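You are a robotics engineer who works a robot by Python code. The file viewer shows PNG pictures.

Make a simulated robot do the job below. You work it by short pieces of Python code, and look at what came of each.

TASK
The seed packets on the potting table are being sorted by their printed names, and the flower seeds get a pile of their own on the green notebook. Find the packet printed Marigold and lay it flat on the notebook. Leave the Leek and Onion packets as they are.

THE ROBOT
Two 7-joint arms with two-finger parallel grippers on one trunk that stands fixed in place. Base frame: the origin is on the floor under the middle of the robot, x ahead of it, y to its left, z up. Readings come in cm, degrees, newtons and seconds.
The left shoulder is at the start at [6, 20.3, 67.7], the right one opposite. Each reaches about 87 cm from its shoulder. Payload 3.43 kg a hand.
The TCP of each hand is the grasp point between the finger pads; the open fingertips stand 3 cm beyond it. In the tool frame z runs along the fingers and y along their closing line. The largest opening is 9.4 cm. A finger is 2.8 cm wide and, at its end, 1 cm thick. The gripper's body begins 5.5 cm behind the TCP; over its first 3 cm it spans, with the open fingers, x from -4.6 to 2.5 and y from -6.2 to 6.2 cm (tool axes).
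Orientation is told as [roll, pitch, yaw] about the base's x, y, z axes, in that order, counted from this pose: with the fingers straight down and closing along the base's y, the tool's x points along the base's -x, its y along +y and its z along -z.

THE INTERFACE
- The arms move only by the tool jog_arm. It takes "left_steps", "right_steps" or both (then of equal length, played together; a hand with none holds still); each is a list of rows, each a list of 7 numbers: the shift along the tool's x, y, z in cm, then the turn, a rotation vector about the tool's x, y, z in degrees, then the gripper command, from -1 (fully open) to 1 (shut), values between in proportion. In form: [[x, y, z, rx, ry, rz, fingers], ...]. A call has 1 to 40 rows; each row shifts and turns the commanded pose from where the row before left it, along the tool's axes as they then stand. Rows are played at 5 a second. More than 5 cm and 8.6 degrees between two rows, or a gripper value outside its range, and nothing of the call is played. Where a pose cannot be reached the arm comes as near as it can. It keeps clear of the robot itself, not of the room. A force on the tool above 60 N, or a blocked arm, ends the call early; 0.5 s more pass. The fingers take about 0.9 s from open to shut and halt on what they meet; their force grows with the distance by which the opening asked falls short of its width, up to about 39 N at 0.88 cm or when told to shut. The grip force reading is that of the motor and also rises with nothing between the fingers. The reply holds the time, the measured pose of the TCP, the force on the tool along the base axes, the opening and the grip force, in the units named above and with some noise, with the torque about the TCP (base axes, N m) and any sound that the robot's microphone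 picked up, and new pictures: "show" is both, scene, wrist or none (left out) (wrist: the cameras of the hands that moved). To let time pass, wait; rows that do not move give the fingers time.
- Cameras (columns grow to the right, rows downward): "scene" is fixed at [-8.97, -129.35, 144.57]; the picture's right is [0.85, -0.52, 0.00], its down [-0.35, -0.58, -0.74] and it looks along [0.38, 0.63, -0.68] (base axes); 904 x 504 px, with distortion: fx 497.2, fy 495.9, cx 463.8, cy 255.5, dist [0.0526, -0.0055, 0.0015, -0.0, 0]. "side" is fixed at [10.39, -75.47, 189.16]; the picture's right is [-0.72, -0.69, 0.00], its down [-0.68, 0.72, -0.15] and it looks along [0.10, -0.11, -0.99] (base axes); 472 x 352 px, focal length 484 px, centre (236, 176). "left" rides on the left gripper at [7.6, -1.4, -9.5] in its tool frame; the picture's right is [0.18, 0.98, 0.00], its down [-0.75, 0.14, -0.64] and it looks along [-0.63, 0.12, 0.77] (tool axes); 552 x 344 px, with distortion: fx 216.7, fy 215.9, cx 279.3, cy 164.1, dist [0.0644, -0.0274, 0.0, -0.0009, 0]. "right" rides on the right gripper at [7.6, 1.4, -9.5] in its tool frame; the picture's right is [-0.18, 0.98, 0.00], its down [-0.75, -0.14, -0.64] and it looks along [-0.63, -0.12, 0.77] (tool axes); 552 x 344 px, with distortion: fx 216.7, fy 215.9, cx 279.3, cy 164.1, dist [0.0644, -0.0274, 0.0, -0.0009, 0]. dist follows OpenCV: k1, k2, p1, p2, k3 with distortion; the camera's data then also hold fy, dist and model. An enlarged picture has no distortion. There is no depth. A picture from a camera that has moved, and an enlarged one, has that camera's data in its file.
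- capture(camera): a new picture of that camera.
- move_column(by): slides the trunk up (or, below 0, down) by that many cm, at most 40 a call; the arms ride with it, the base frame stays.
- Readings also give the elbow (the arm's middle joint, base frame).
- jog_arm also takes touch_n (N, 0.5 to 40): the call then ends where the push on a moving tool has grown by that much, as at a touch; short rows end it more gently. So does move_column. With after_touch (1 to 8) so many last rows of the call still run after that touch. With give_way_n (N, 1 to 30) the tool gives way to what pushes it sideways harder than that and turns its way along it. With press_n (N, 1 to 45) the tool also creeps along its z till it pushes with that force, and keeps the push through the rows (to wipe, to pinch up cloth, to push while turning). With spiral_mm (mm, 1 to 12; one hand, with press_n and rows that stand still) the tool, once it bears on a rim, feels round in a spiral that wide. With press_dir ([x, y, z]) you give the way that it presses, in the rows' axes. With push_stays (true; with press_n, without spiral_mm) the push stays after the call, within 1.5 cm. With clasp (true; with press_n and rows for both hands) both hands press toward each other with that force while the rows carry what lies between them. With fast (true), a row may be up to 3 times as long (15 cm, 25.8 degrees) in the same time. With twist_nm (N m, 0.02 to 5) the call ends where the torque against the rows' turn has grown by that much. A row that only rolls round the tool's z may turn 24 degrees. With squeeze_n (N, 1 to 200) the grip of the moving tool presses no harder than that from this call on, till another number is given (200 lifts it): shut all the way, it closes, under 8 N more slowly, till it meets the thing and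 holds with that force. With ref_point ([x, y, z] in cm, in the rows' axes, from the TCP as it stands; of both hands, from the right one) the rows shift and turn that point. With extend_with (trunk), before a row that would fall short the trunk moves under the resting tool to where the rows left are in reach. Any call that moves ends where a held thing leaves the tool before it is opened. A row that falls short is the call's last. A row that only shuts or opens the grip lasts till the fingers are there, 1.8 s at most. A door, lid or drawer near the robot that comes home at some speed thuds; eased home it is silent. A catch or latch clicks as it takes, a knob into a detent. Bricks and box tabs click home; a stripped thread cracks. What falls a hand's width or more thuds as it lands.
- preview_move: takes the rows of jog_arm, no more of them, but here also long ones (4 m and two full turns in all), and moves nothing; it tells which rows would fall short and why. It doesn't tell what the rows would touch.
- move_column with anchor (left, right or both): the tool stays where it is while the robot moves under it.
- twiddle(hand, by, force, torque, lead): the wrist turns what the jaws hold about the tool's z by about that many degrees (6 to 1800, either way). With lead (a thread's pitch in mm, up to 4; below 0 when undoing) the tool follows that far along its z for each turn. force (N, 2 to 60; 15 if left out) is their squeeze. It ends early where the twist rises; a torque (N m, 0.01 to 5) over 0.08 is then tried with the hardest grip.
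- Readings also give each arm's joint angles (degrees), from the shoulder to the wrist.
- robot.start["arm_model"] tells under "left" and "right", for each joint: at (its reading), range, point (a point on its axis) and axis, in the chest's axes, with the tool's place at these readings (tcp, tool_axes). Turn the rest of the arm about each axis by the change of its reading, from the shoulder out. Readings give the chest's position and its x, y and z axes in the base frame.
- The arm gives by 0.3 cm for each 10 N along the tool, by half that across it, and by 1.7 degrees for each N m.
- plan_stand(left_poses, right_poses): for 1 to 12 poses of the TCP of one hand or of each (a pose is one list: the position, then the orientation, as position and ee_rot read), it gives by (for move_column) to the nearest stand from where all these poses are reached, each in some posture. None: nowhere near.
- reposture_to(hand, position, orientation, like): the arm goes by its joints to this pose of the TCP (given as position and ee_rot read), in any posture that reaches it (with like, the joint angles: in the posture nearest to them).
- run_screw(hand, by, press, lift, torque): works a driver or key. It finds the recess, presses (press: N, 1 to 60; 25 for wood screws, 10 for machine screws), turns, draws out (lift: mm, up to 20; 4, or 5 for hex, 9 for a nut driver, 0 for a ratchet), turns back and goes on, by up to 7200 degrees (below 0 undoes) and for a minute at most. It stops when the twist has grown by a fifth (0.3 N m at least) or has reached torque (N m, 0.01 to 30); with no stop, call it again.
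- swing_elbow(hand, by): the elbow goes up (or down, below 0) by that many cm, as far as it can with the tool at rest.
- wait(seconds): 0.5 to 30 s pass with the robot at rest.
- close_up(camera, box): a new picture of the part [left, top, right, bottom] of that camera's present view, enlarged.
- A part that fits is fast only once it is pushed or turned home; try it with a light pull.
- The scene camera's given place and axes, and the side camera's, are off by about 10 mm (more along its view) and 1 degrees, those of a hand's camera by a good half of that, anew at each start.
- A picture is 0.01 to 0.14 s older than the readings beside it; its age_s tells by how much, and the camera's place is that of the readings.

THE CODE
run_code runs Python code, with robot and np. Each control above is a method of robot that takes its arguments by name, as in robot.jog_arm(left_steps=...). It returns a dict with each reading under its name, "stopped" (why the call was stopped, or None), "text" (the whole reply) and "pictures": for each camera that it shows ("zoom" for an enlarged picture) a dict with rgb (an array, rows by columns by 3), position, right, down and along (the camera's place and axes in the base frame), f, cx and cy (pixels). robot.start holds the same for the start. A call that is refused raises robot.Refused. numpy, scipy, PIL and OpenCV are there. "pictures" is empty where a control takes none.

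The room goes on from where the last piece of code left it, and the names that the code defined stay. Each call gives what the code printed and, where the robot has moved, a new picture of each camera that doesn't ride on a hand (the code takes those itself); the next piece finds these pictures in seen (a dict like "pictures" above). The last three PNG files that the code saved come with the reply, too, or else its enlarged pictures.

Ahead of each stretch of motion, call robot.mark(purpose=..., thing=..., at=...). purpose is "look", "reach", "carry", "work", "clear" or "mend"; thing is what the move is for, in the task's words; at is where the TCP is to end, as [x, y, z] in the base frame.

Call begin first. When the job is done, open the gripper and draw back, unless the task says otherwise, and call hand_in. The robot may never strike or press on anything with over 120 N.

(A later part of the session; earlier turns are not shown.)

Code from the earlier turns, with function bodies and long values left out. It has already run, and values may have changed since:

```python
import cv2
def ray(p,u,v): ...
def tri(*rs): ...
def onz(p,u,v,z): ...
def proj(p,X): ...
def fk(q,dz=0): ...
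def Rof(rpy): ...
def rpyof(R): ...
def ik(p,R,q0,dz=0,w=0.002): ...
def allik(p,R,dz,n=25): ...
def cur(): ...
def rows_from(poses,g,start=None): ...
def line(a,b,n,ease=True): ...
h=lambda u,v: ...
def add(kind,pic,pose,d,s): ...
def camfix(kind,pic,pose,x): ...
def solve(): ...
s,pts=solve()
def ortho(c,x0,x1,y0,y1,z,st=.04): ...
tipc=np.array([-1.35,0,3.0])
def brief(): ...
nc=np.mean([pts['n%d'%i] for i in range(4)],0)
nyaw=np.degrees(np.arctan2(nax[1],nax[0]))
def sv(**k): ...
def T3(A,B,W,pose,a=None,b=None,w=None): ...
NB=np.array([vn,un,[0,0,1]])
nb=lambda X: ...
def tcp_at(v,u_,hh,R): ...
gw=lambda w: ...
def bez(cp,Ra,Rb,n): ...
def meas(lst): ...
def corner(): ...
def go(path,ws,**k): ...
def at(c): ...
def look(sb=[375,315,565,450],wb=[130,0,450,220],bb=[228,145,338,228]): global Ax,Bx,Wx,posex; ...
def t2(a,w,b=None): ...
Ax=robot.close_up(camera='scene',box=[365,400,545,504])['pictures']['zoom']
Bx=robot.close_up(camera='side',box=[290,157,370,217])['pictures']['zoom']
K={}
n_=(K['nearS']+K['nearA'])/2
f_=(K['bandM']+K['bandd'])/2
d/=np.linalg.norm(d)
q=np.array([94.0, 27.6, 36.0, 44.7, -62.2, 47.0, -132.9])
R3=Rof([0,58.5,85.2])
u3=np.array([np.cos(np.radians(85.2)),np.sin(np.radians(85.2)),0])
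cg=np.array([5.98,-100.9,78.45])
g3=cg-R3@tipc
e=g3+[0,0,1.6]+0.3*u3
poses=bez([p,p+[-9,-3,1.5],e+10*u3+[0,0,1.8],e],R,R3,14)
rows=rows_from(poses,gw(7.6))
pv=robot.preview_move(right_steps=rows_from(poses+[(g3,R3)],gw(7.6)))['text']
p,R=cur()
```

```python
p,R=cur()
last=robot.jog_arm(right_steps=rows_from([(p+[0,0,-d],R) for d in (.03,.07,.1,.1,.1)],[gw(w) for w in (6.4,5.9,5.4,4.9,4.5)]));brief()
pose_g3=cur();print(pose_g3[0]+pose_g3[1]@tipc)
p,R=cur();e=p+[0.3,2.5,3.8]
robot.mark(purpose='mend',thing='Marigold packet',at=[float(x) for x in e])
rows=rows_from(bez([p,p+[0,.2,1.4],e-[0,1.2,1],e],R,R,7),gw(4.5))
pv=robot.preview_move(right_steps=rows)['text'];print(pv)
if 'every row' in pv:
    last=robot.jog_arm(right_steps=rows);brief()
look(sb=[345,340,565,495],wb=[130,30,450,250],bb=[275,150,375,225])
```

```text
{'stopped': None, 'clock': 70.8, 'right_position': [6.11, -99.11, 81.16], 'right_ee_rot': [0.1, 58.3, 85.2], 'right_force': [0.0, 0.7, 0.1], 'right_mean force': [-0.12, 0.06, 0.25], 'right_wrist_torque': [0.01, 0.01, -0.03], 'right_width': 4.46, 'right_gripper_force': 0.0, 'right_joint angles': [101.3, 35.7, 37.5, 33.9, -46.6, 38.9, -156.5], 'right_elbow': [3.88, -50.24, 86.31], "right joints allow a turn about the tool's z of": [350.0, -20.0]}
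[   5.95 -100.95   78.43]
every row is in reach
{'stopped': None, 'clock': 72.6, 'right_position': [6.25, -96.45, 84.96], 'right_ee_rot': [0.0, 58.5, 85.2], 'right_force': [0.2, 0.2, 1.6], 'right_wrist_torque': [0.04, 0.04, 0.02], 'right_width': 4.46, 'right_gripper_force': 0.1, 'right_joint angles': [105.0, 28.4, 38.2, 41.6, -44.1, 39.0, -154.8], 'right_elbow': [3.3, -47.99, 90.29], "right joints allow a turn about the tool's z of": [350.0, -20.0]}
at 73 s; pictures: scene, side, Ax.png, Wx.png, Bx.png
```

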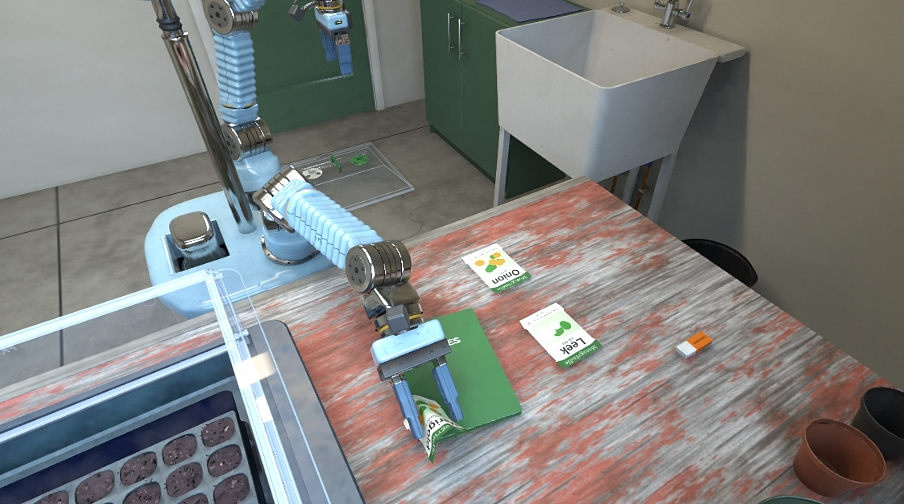

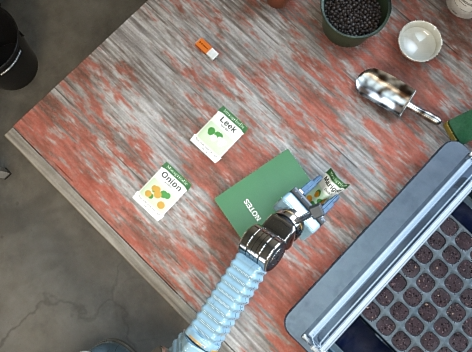

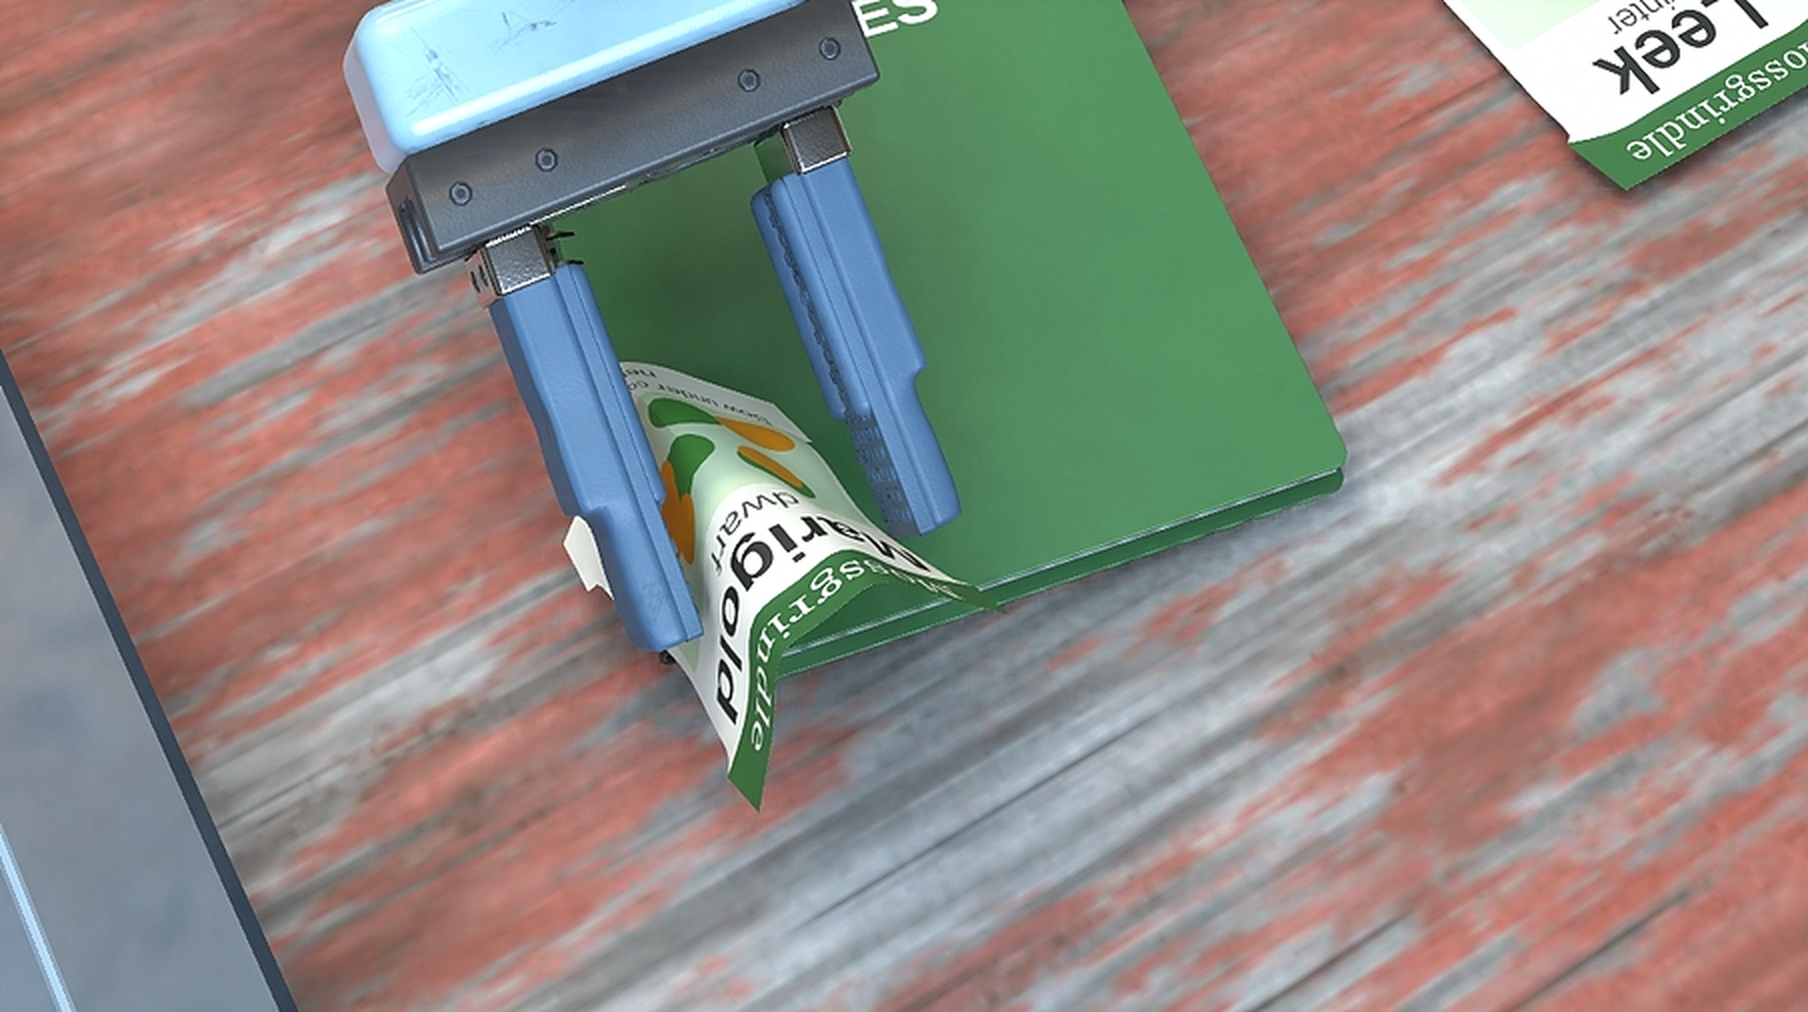

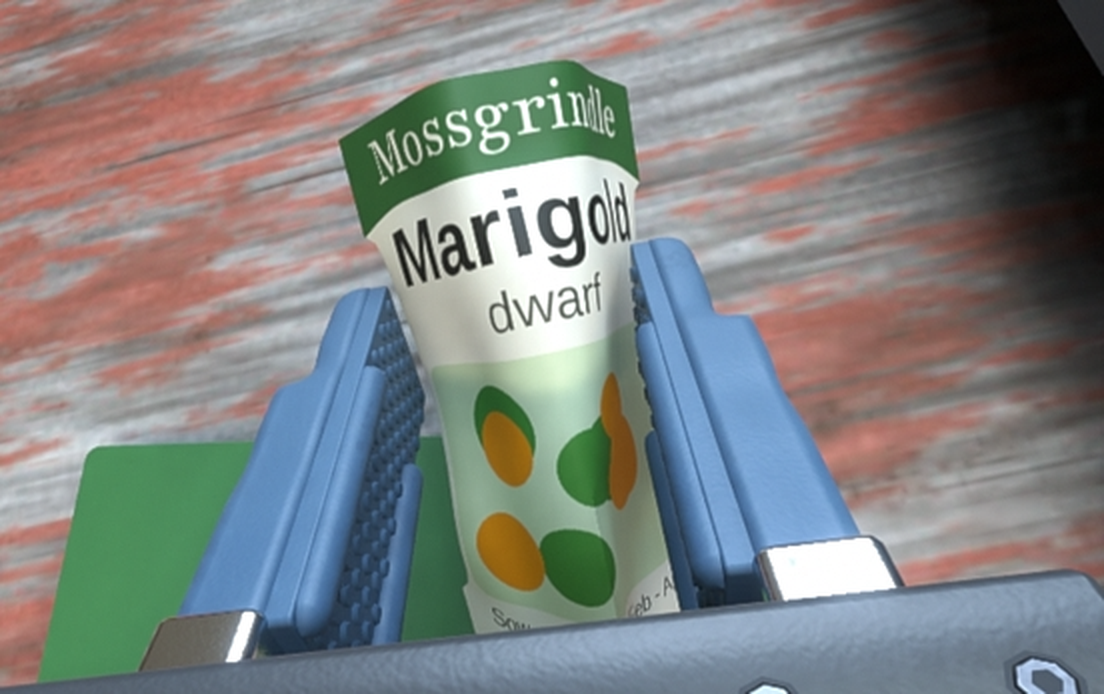

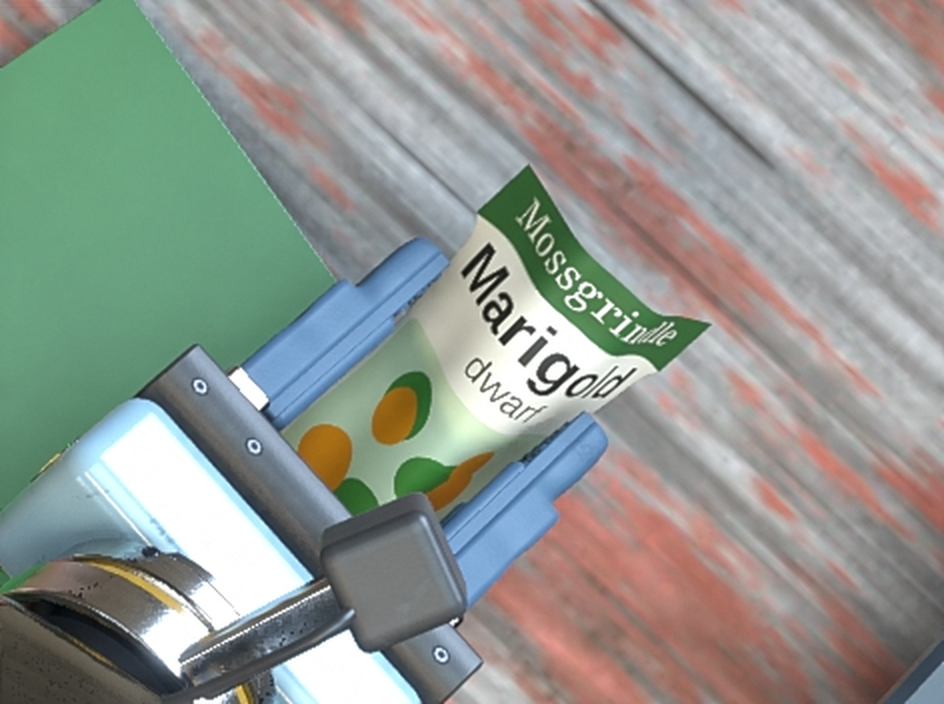

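```python
old=Ax['rgb'].astype(float)
for nm,a,b,w in [('farM',(1003,610),(529,165),(340,140)),('fard',(760,812),(712,322),(626,85)),('bandM',(970,584),(477,212),(364,237)),('bandd',(727,771),(660,371),(639,180)),('nS2',(811,441),None,(462,586))]:
    X,r=T3(Ax,Bx,Wx,posex,a,b,w);K[nm]=X;print(nm,X,nb(X),r)
ca_=camfix('scene',Ax,posex,s.x)
for z in (78.2,78.6,79,79.5,80,80.5):
    X=onz(ca_,*h(564,543),z);Y=onz(ca_,*h(773,403),z);print(z,X,nb(X),np.linalg.norm(X-K['fard']),Y,np.linalg.norm(Y-K['farM']),np.linalg.norm(X-Y))
p,R=cur();print(p+R@[-1.35,2.23,3],p+R@[-1.35,-2.23,3])
look(sb=[345,340,565,495],wb=[130,30,450,250],bb=[275,150,375,225]);print(np.abs(cv2.GaussianBlur(old-Ax['rgb'],(0,0),2)).max())
```

```text
farM [   8.85 -102.57   85.68] [ -2.33 -14.4    6.42] [0.12, 0.22, 0.33]
fard [   3.3  -103.06   84.68] [ -7.67 -15.98   5.41] [0.11, 0.19, 0.28]
bandM [   8.96 -101.23   84.48] [ -2.49 -13.07   5.21] [0.11, 0.21, 0.31]
bandd [   3.35 -101.62   83.65] [ -7.91 -14.55   4.38] [0.1, 0.16, 0.24]
nS2 [  8.82 -94.82  80.56] [-3.89 -6.81  1.3 ] [0.18, 0.18]
78.2 [  3.86 -92.95  78.2 ] [-9.12 -5.95 -1.07] 12.029384127676975 [  9.37 -92.29  78.2 ] 12.729789803402962 5.547865704594667
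78.6 [  3.79 -93.16  78.6 ] [-9.15 -6.18 -0.67] 11.629817574250342 [  9.27 -92.51  78.6 ] 12.313202824119275 5.514061047773711
79 [  3.72 -93.38  79.  ] [-9.18 -6.4  -0.27] 11.234965315917778 [  9.16 -92.73  79.  ] 11.90055312941392 5.480256390952752
79.5 [  3.63 -93.65  79.5 ] [-9.21 -6.69  0.23] 10.748820382656065 [  9.03 -93.01  79.5 ] 11.390929323482807 5.438000569926553
80 [  3.53 -93.92  80.  ] [-9.25 -6.97  0.73] 10.272012036375948 [  8.89 -93.28  80.  ] 10.889081894070031 5.3957447489003565
80.5 [  3.44 -94.2   80.5 ] [-9.29 -7.26  1.23] 9.805902335860006 [  8.76 -93.56  80.5 ] 10.396137057366738 5.353488927874158
[  3.87 -98.11  82.24] [  8.32 -98.48  82.24]
1.4736373407847054
at 73 s; pictures: Ax.png, Wx.png, Bx.png
```

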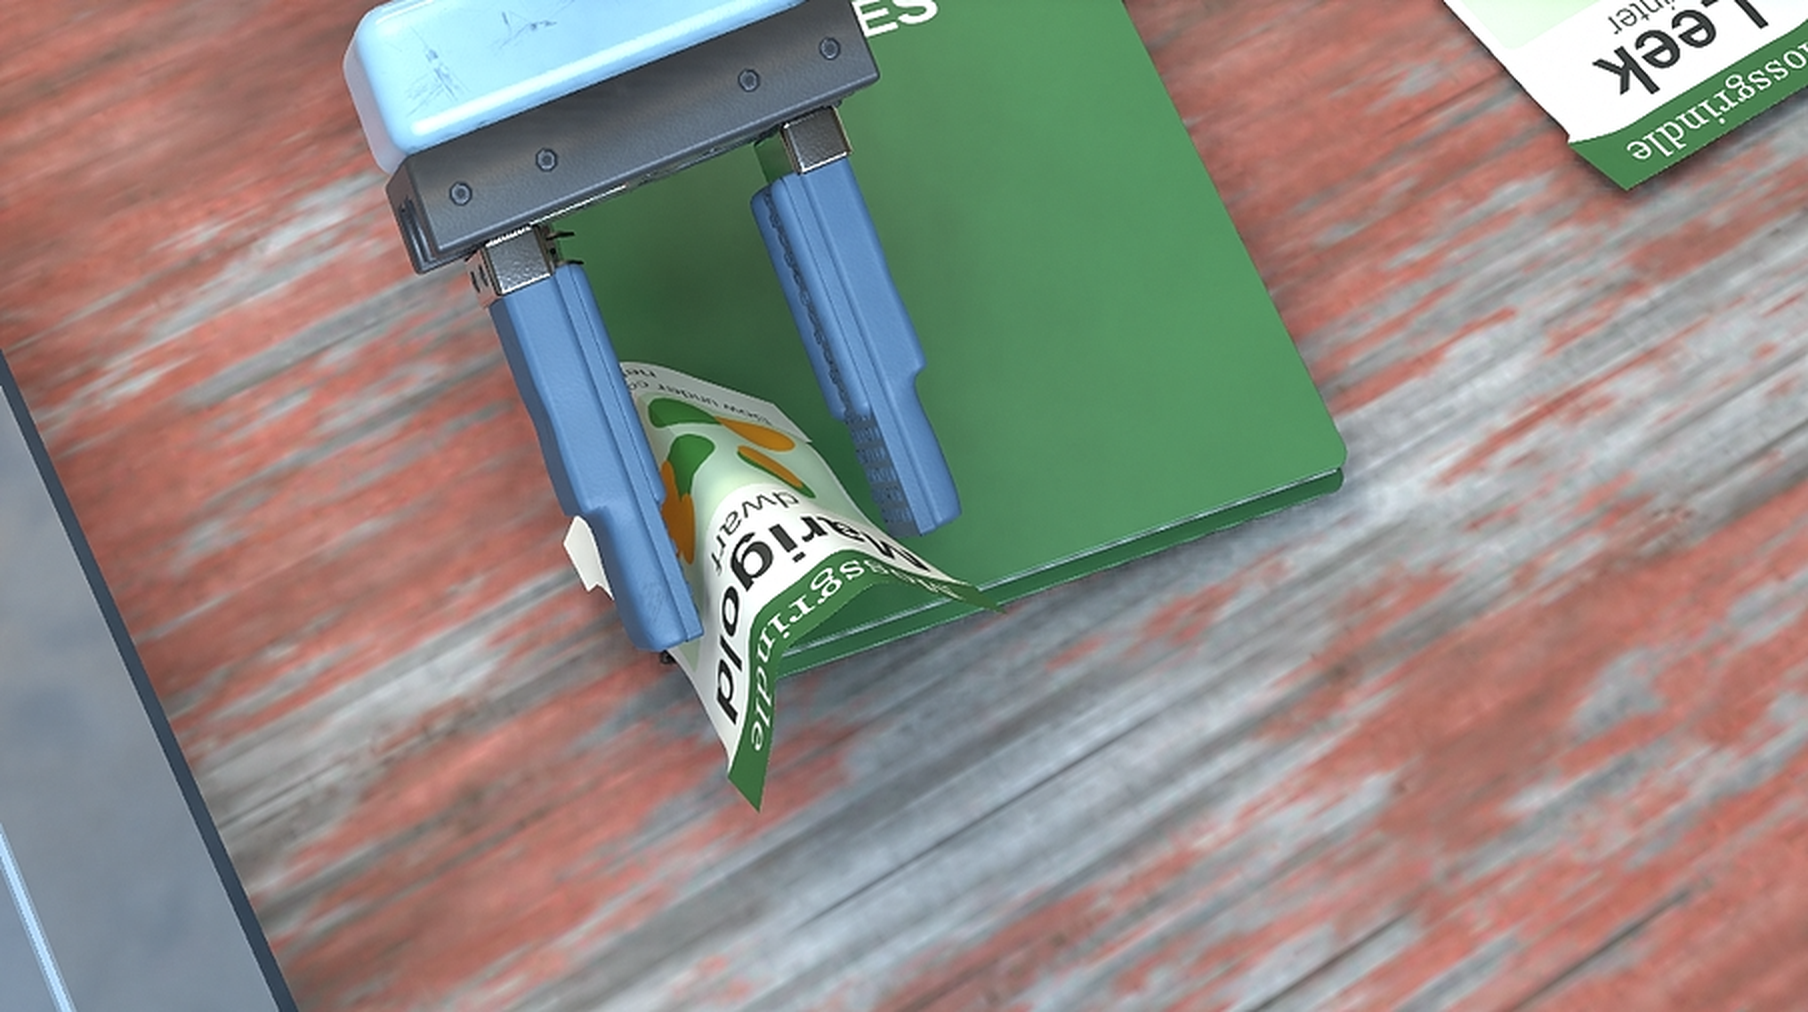

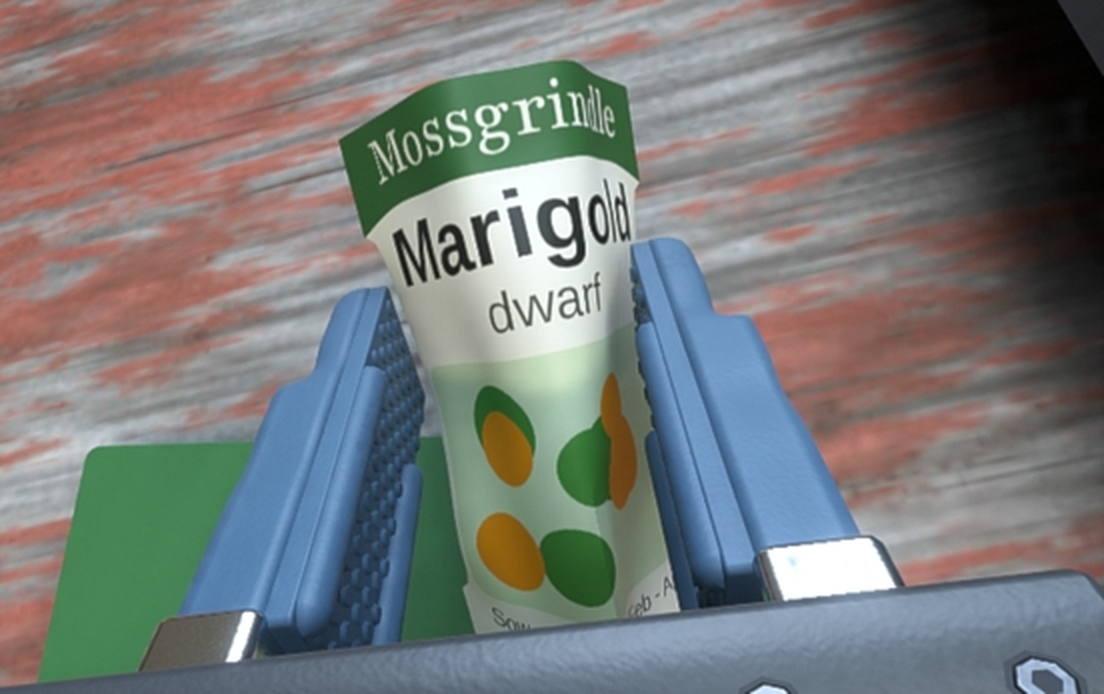

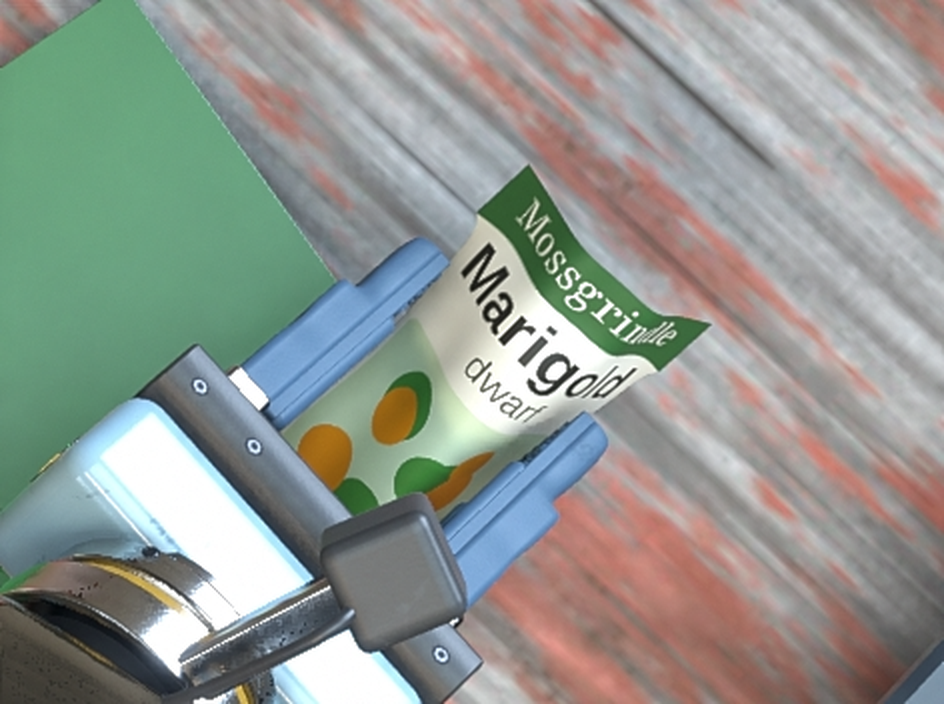

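```python
p,R=cur();Rq=Rof([0,58.5,nyaw])
e=nc+NB.T@np.array([1.8,2.0,5.6])-Rq@tipc
poses=bez([p,p+[0.2,2.5,5.0],e+[-4,-4,2.0],e],R,Rq,18)
rows=rows_from([(p,R)]+poses,[gw(4.1)]+[gw(3.75)]*18)
pv=robot.preview_move(right_steps=rows)['text'];print(pv)
if 'every row' in pv:
    robot.mark(purpose='carry',thing='Marigold packet',at=[float(x) for x in e])
    last=robot.jog_arm(right_steps=rows);brief();print(corner())
    look(sb=[365,290,585,450],wb=[130,30,450,250])
```

```text
every row is in reach
{'stopped': None, 'clock': 77.2, 'right_position': [16.65, -85.51, 87.55], 'right_ee_rot': [0.8, 58.6, 79.2], 'right_force': [0.2, 0.4, 0.1], 'right_wrist_torque': [0.01, 0.01, -0.02], 'right_width': 3.81, 'right_gripper_force': 0.1, 'right_joint angles': [93.5, 7.2, 29.7, 72.1, -61.3, 42.1, -118.6], 'right_elbow': [7.26, -38.72, 98.34], "right joints allow a turn about the tool's z of": [290.0, -50.0]}
[1.92 2.01 5.57]
at 77 s; pictures: scene, side, Ax.png, Wx.png, Bx.png
```

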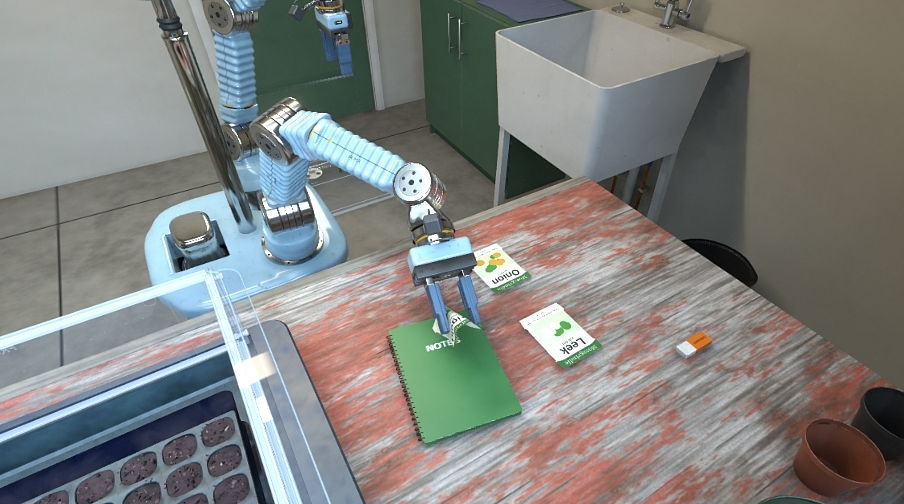

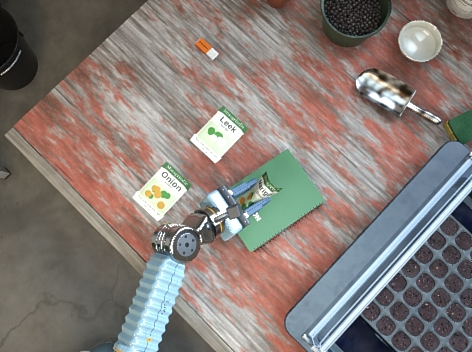

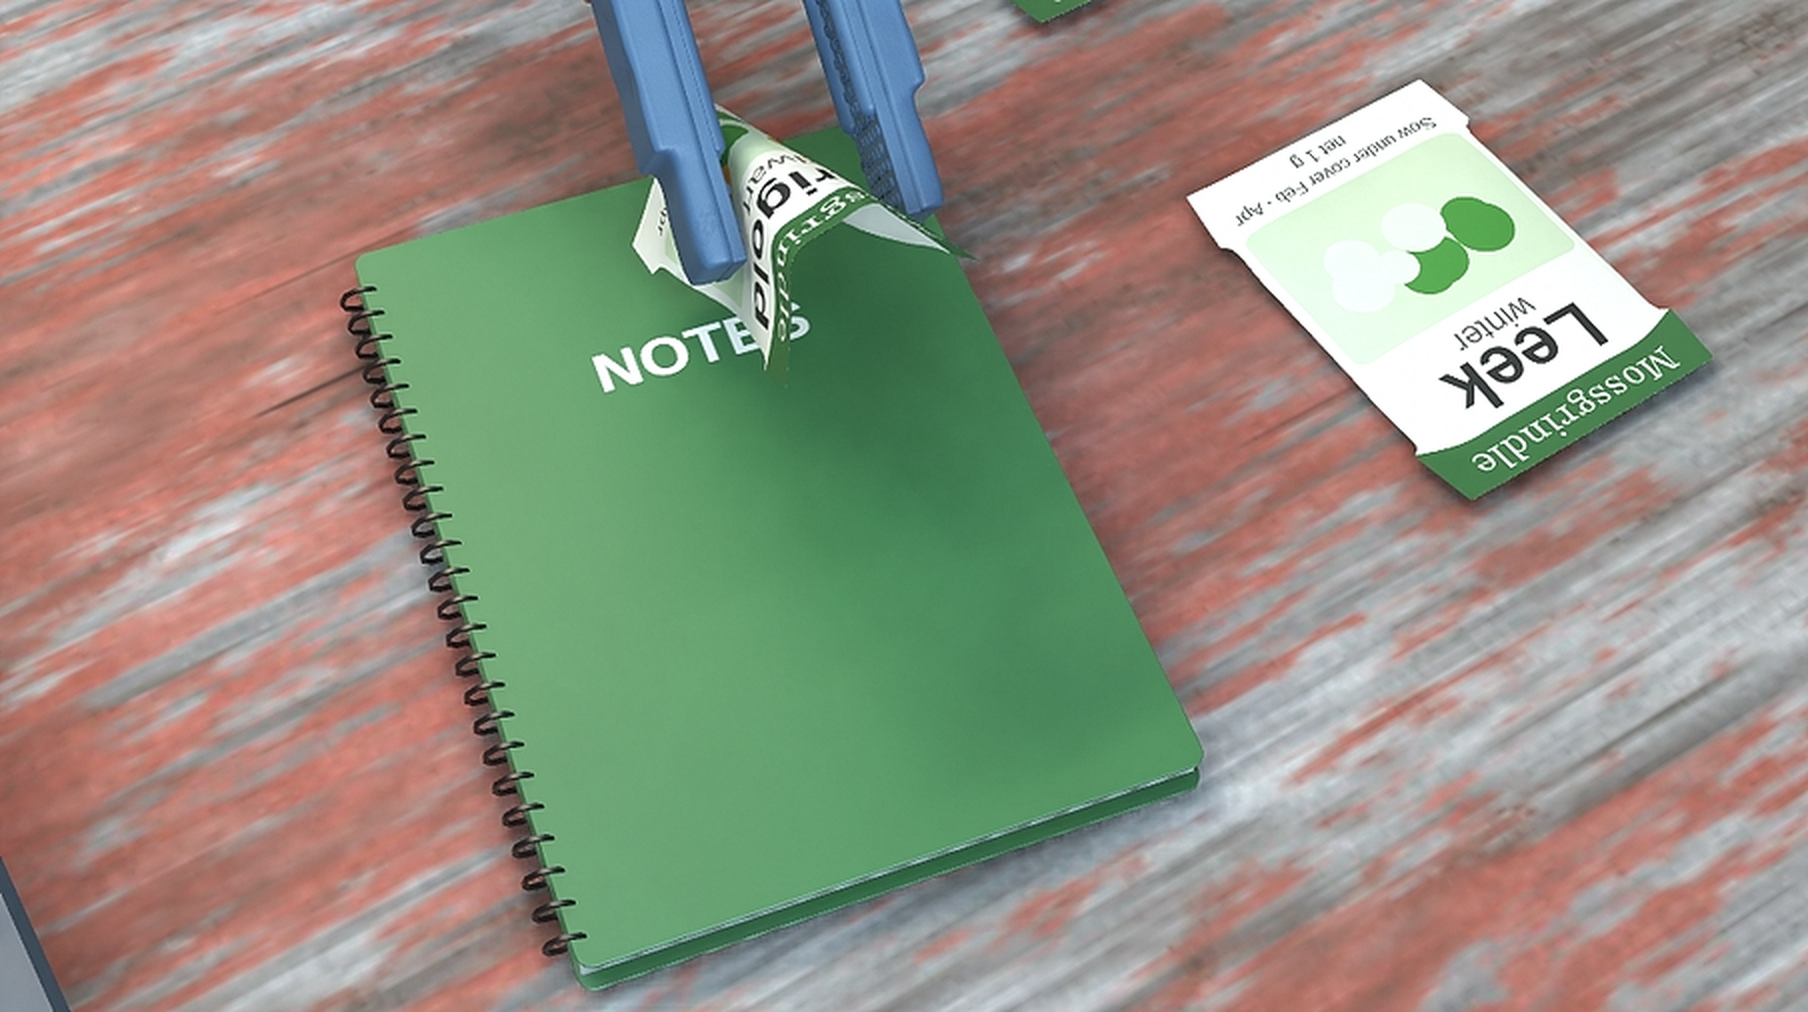

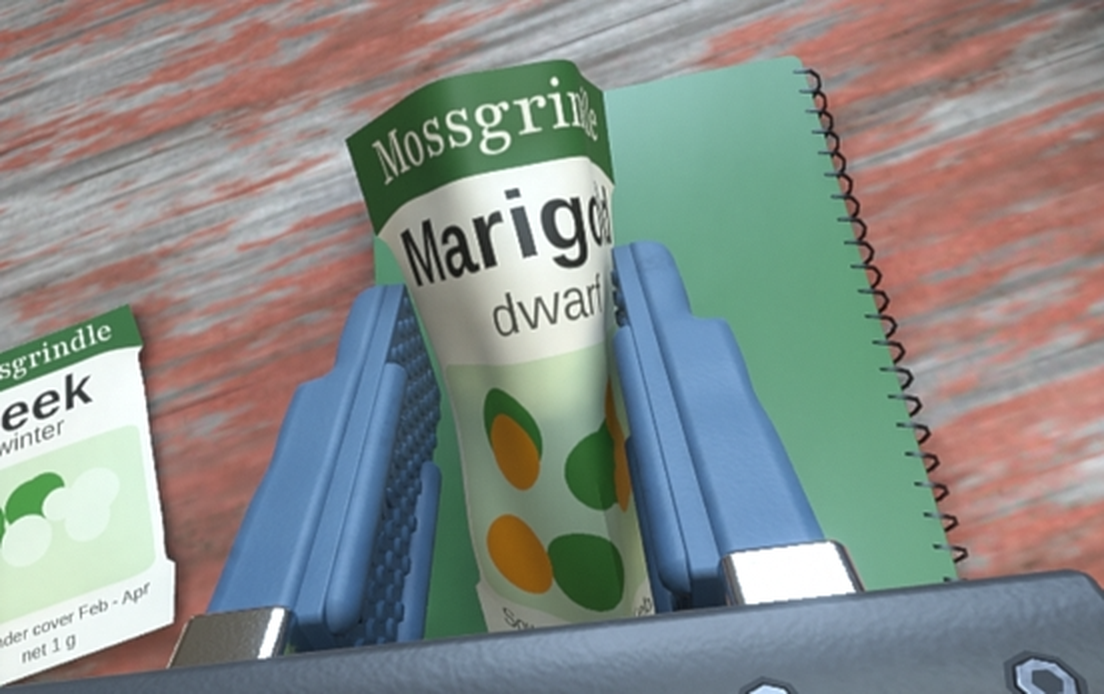

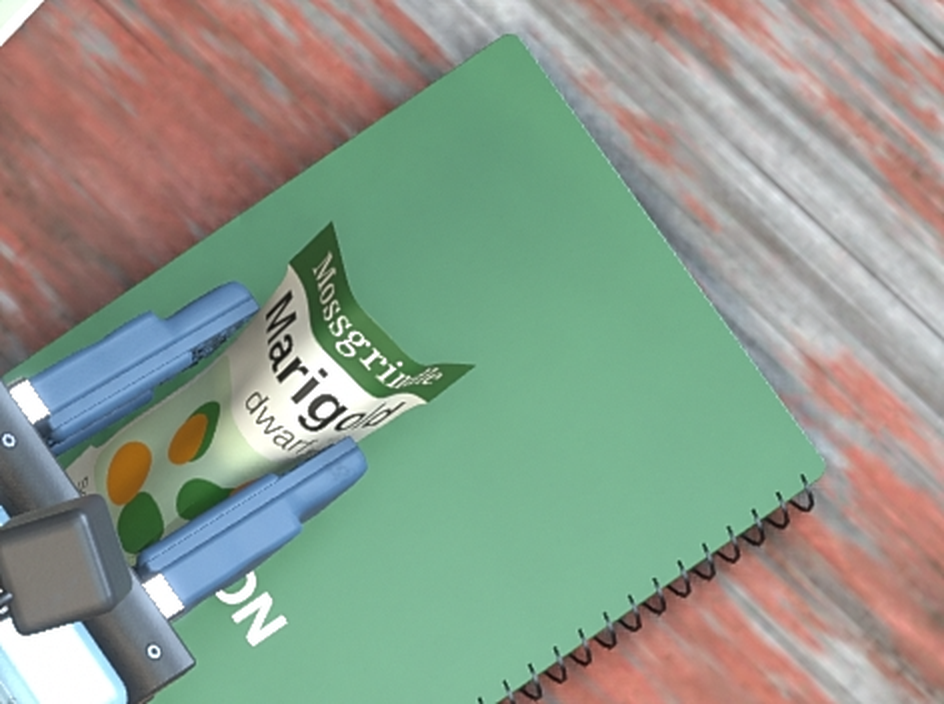

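```python
path=[(1.85,1.95,5.1),(1.8,1.85,4.4),(1.7,1.75,3.7),(1.6,1.55,3.1),(1.6,1.3,2.55),(1.6,1.1,2.0),(1.6,.95,1.5),(1.6,.85,1.05),(1.6,.8,.7),(1.6,.8,.55)]
ws=[3.75]*4+[4.3]*6
robot.mark(purpose='carry',thing='Marigold packet',at=at(path[-1]))
last=go(path,ws);brief();print(corner())
Wk=robot.close_up(camera='right',box=[130,30,450,250])['pictures']['zoom']
robot.mark(purpose='clear',thing='Marigold packet',at=at(path[-1]))
last=robot.jog_arm(right_steps=[[0,0,0,0,0,0,gw(w)] for w in (4.9,5.5,6.1,6.8)]);brief()
look(sb=[375,305,575,450],wb=[130,30,450,250])
```

```text
{'stopped': None, 'clock': 79.5, 'right_position': [16.12, -86.46, 82.55], 'right_ee_rot': [0.4, 58.6, 79.0], 'right_force': [0.2, 0.2, -0.2], 'right_wrist_torque': [0.0, 0.0, -0.03], 'right_width': 4.28, 'right_gripper_force': 0.2, 'right_joint angles': [92.7, 9.4, 26.7, 77.3, -68.4, 36.8, -109.8], 'right_elbow': [7.23, -39.72, 97.51], "right joints allow a turn about the tool's z of": [280.0, -60.0]}
[1.61 0.97 0.57]
{'stopped': None, 'clock': 81.2, 'right_position': [16.13, -86.47, 82.53], 'right_ee_rot': [0.4, 58.6, 79.2], 'right_force': [0.7, -0.2, -0.8], 'right_mean force': [0.1, -0.05, -0.24], 'right_wrist_torque': [0.01, -0.01, -0.02], 'right_width': 6.78, 'right_gripper_force': 0.0, 'right_joint angles': [92.6, 9.5, 26.7, 77.1, -68.1, 36.8, -110.1], 'right_elbow': [7.23, -39.72, 97.51], "right joints allow a turn about the tool's z of": [280.0, -60.0]}
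at 81 s; pictures: scene, side, Ax.png, Wx.png, Bx.png
```

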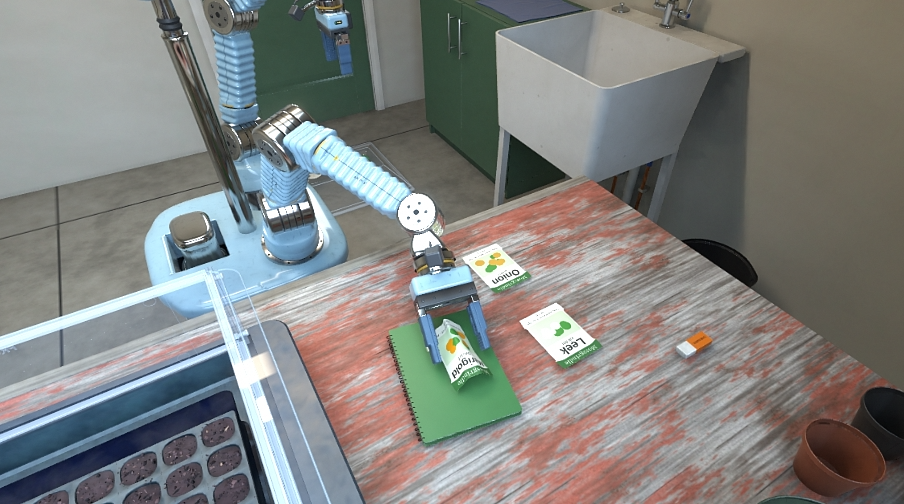

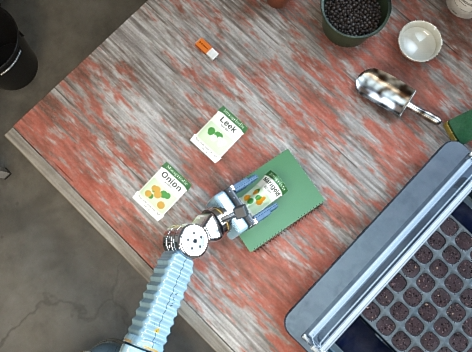

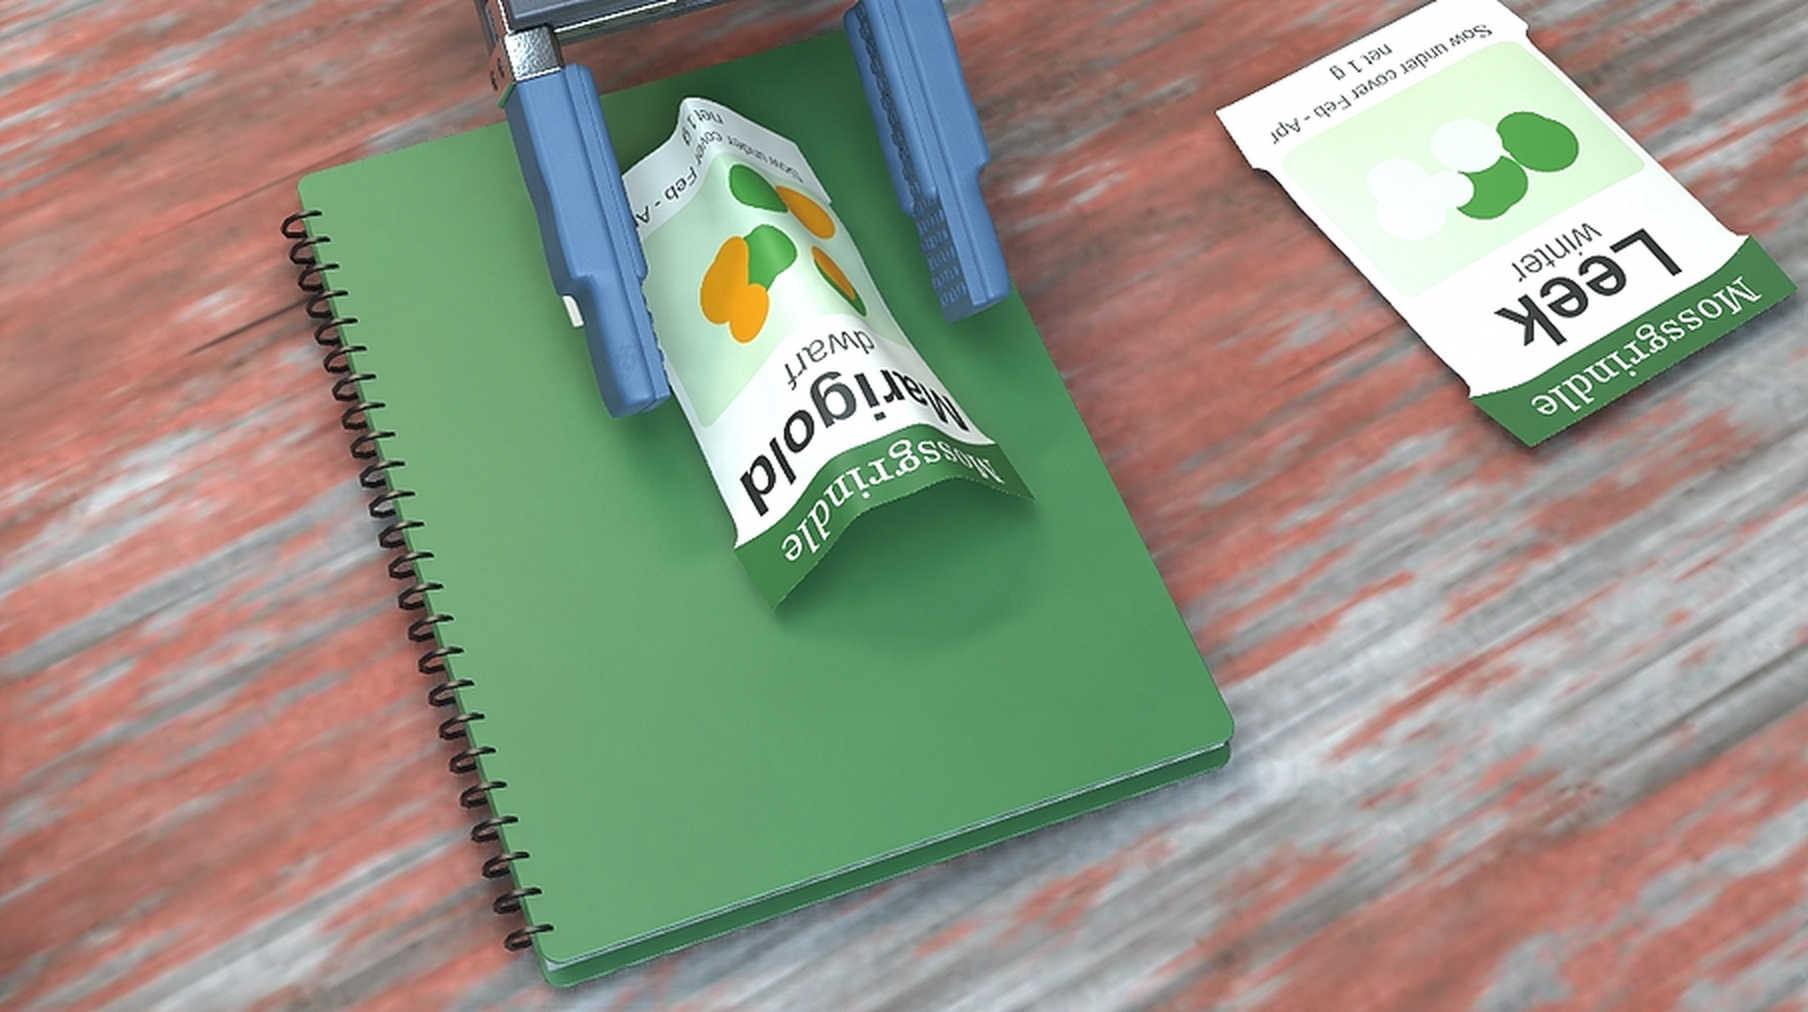

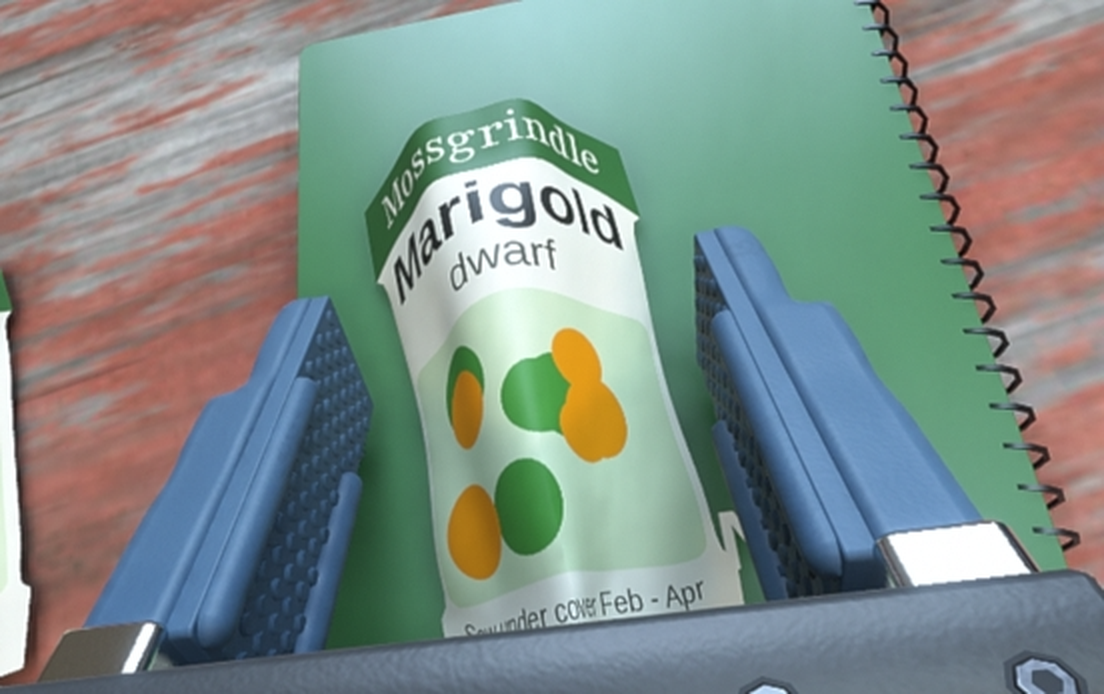

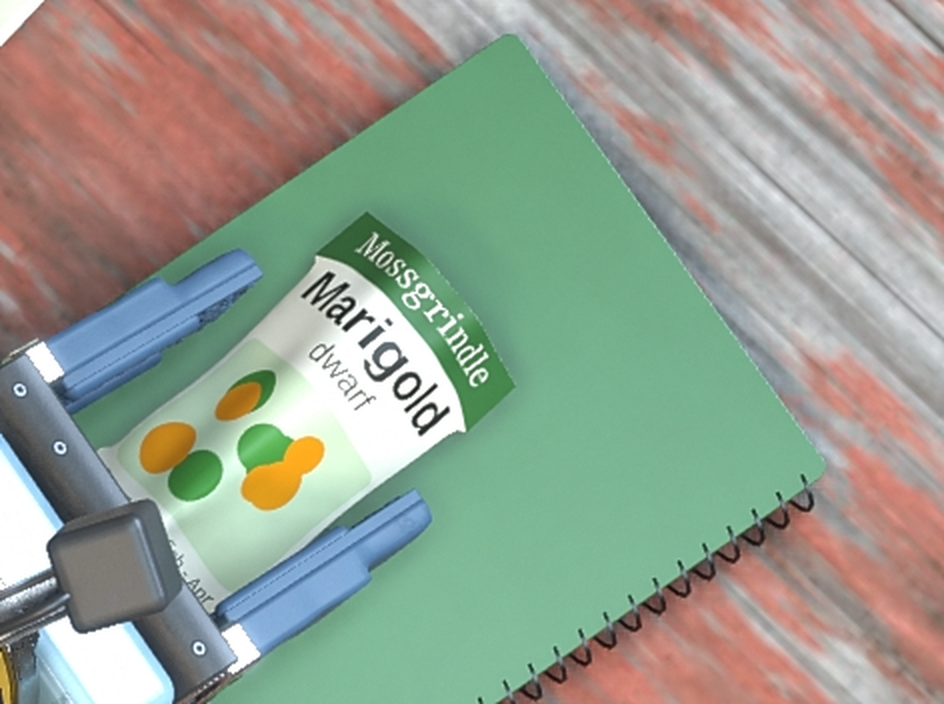

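```python
o=meas([('farM',(1035,499),(368,211),(365,212)),('fard',(775,611),(515,384),(619,150)),('nearS',(797,143),None,None),][:2]+[('green',(763,225),(241,461),(549,433)),('idot',(879,416),(399,347),(497,184))])
ca_=camfix('scene',Ax,posex,s.x)
print(nb(onz(ca_,*h(797,143),nc[2]+.2)),nb(onz(ca_,*h(686,98),nc[2]+3.4)),nb(onz(ca_,*h(574,326),nc[2]+.2)))
old=Ax['rgb'].astype(float);look(sb=[375,305,575,450],wb=[130,30,450,250]);print(np.abs(cv2.GaussianBlur(old-Ax['rgb'],(0,0),2)).max())
```

```text
farM [ 5.34 -4.13  0.52] [0.11, 0.12, 0.23]
fard [-0.78 -4.7   0.41] [0.11, 0.14, 0.24]
green [1.49 2.82 3.27] [0.19, 0.15, 0.33]
idot [ 1.95 -2.45  2.86] [0.48, 0.2, 0.31]
[4.02 7.14 0.2 ] [1.19 6.73 3.4 ] [-2.49  3.83  0.2 ]
1.2947767691438767
at 81 s; pictures: Ax.png, Wx.png, Bx.png
```

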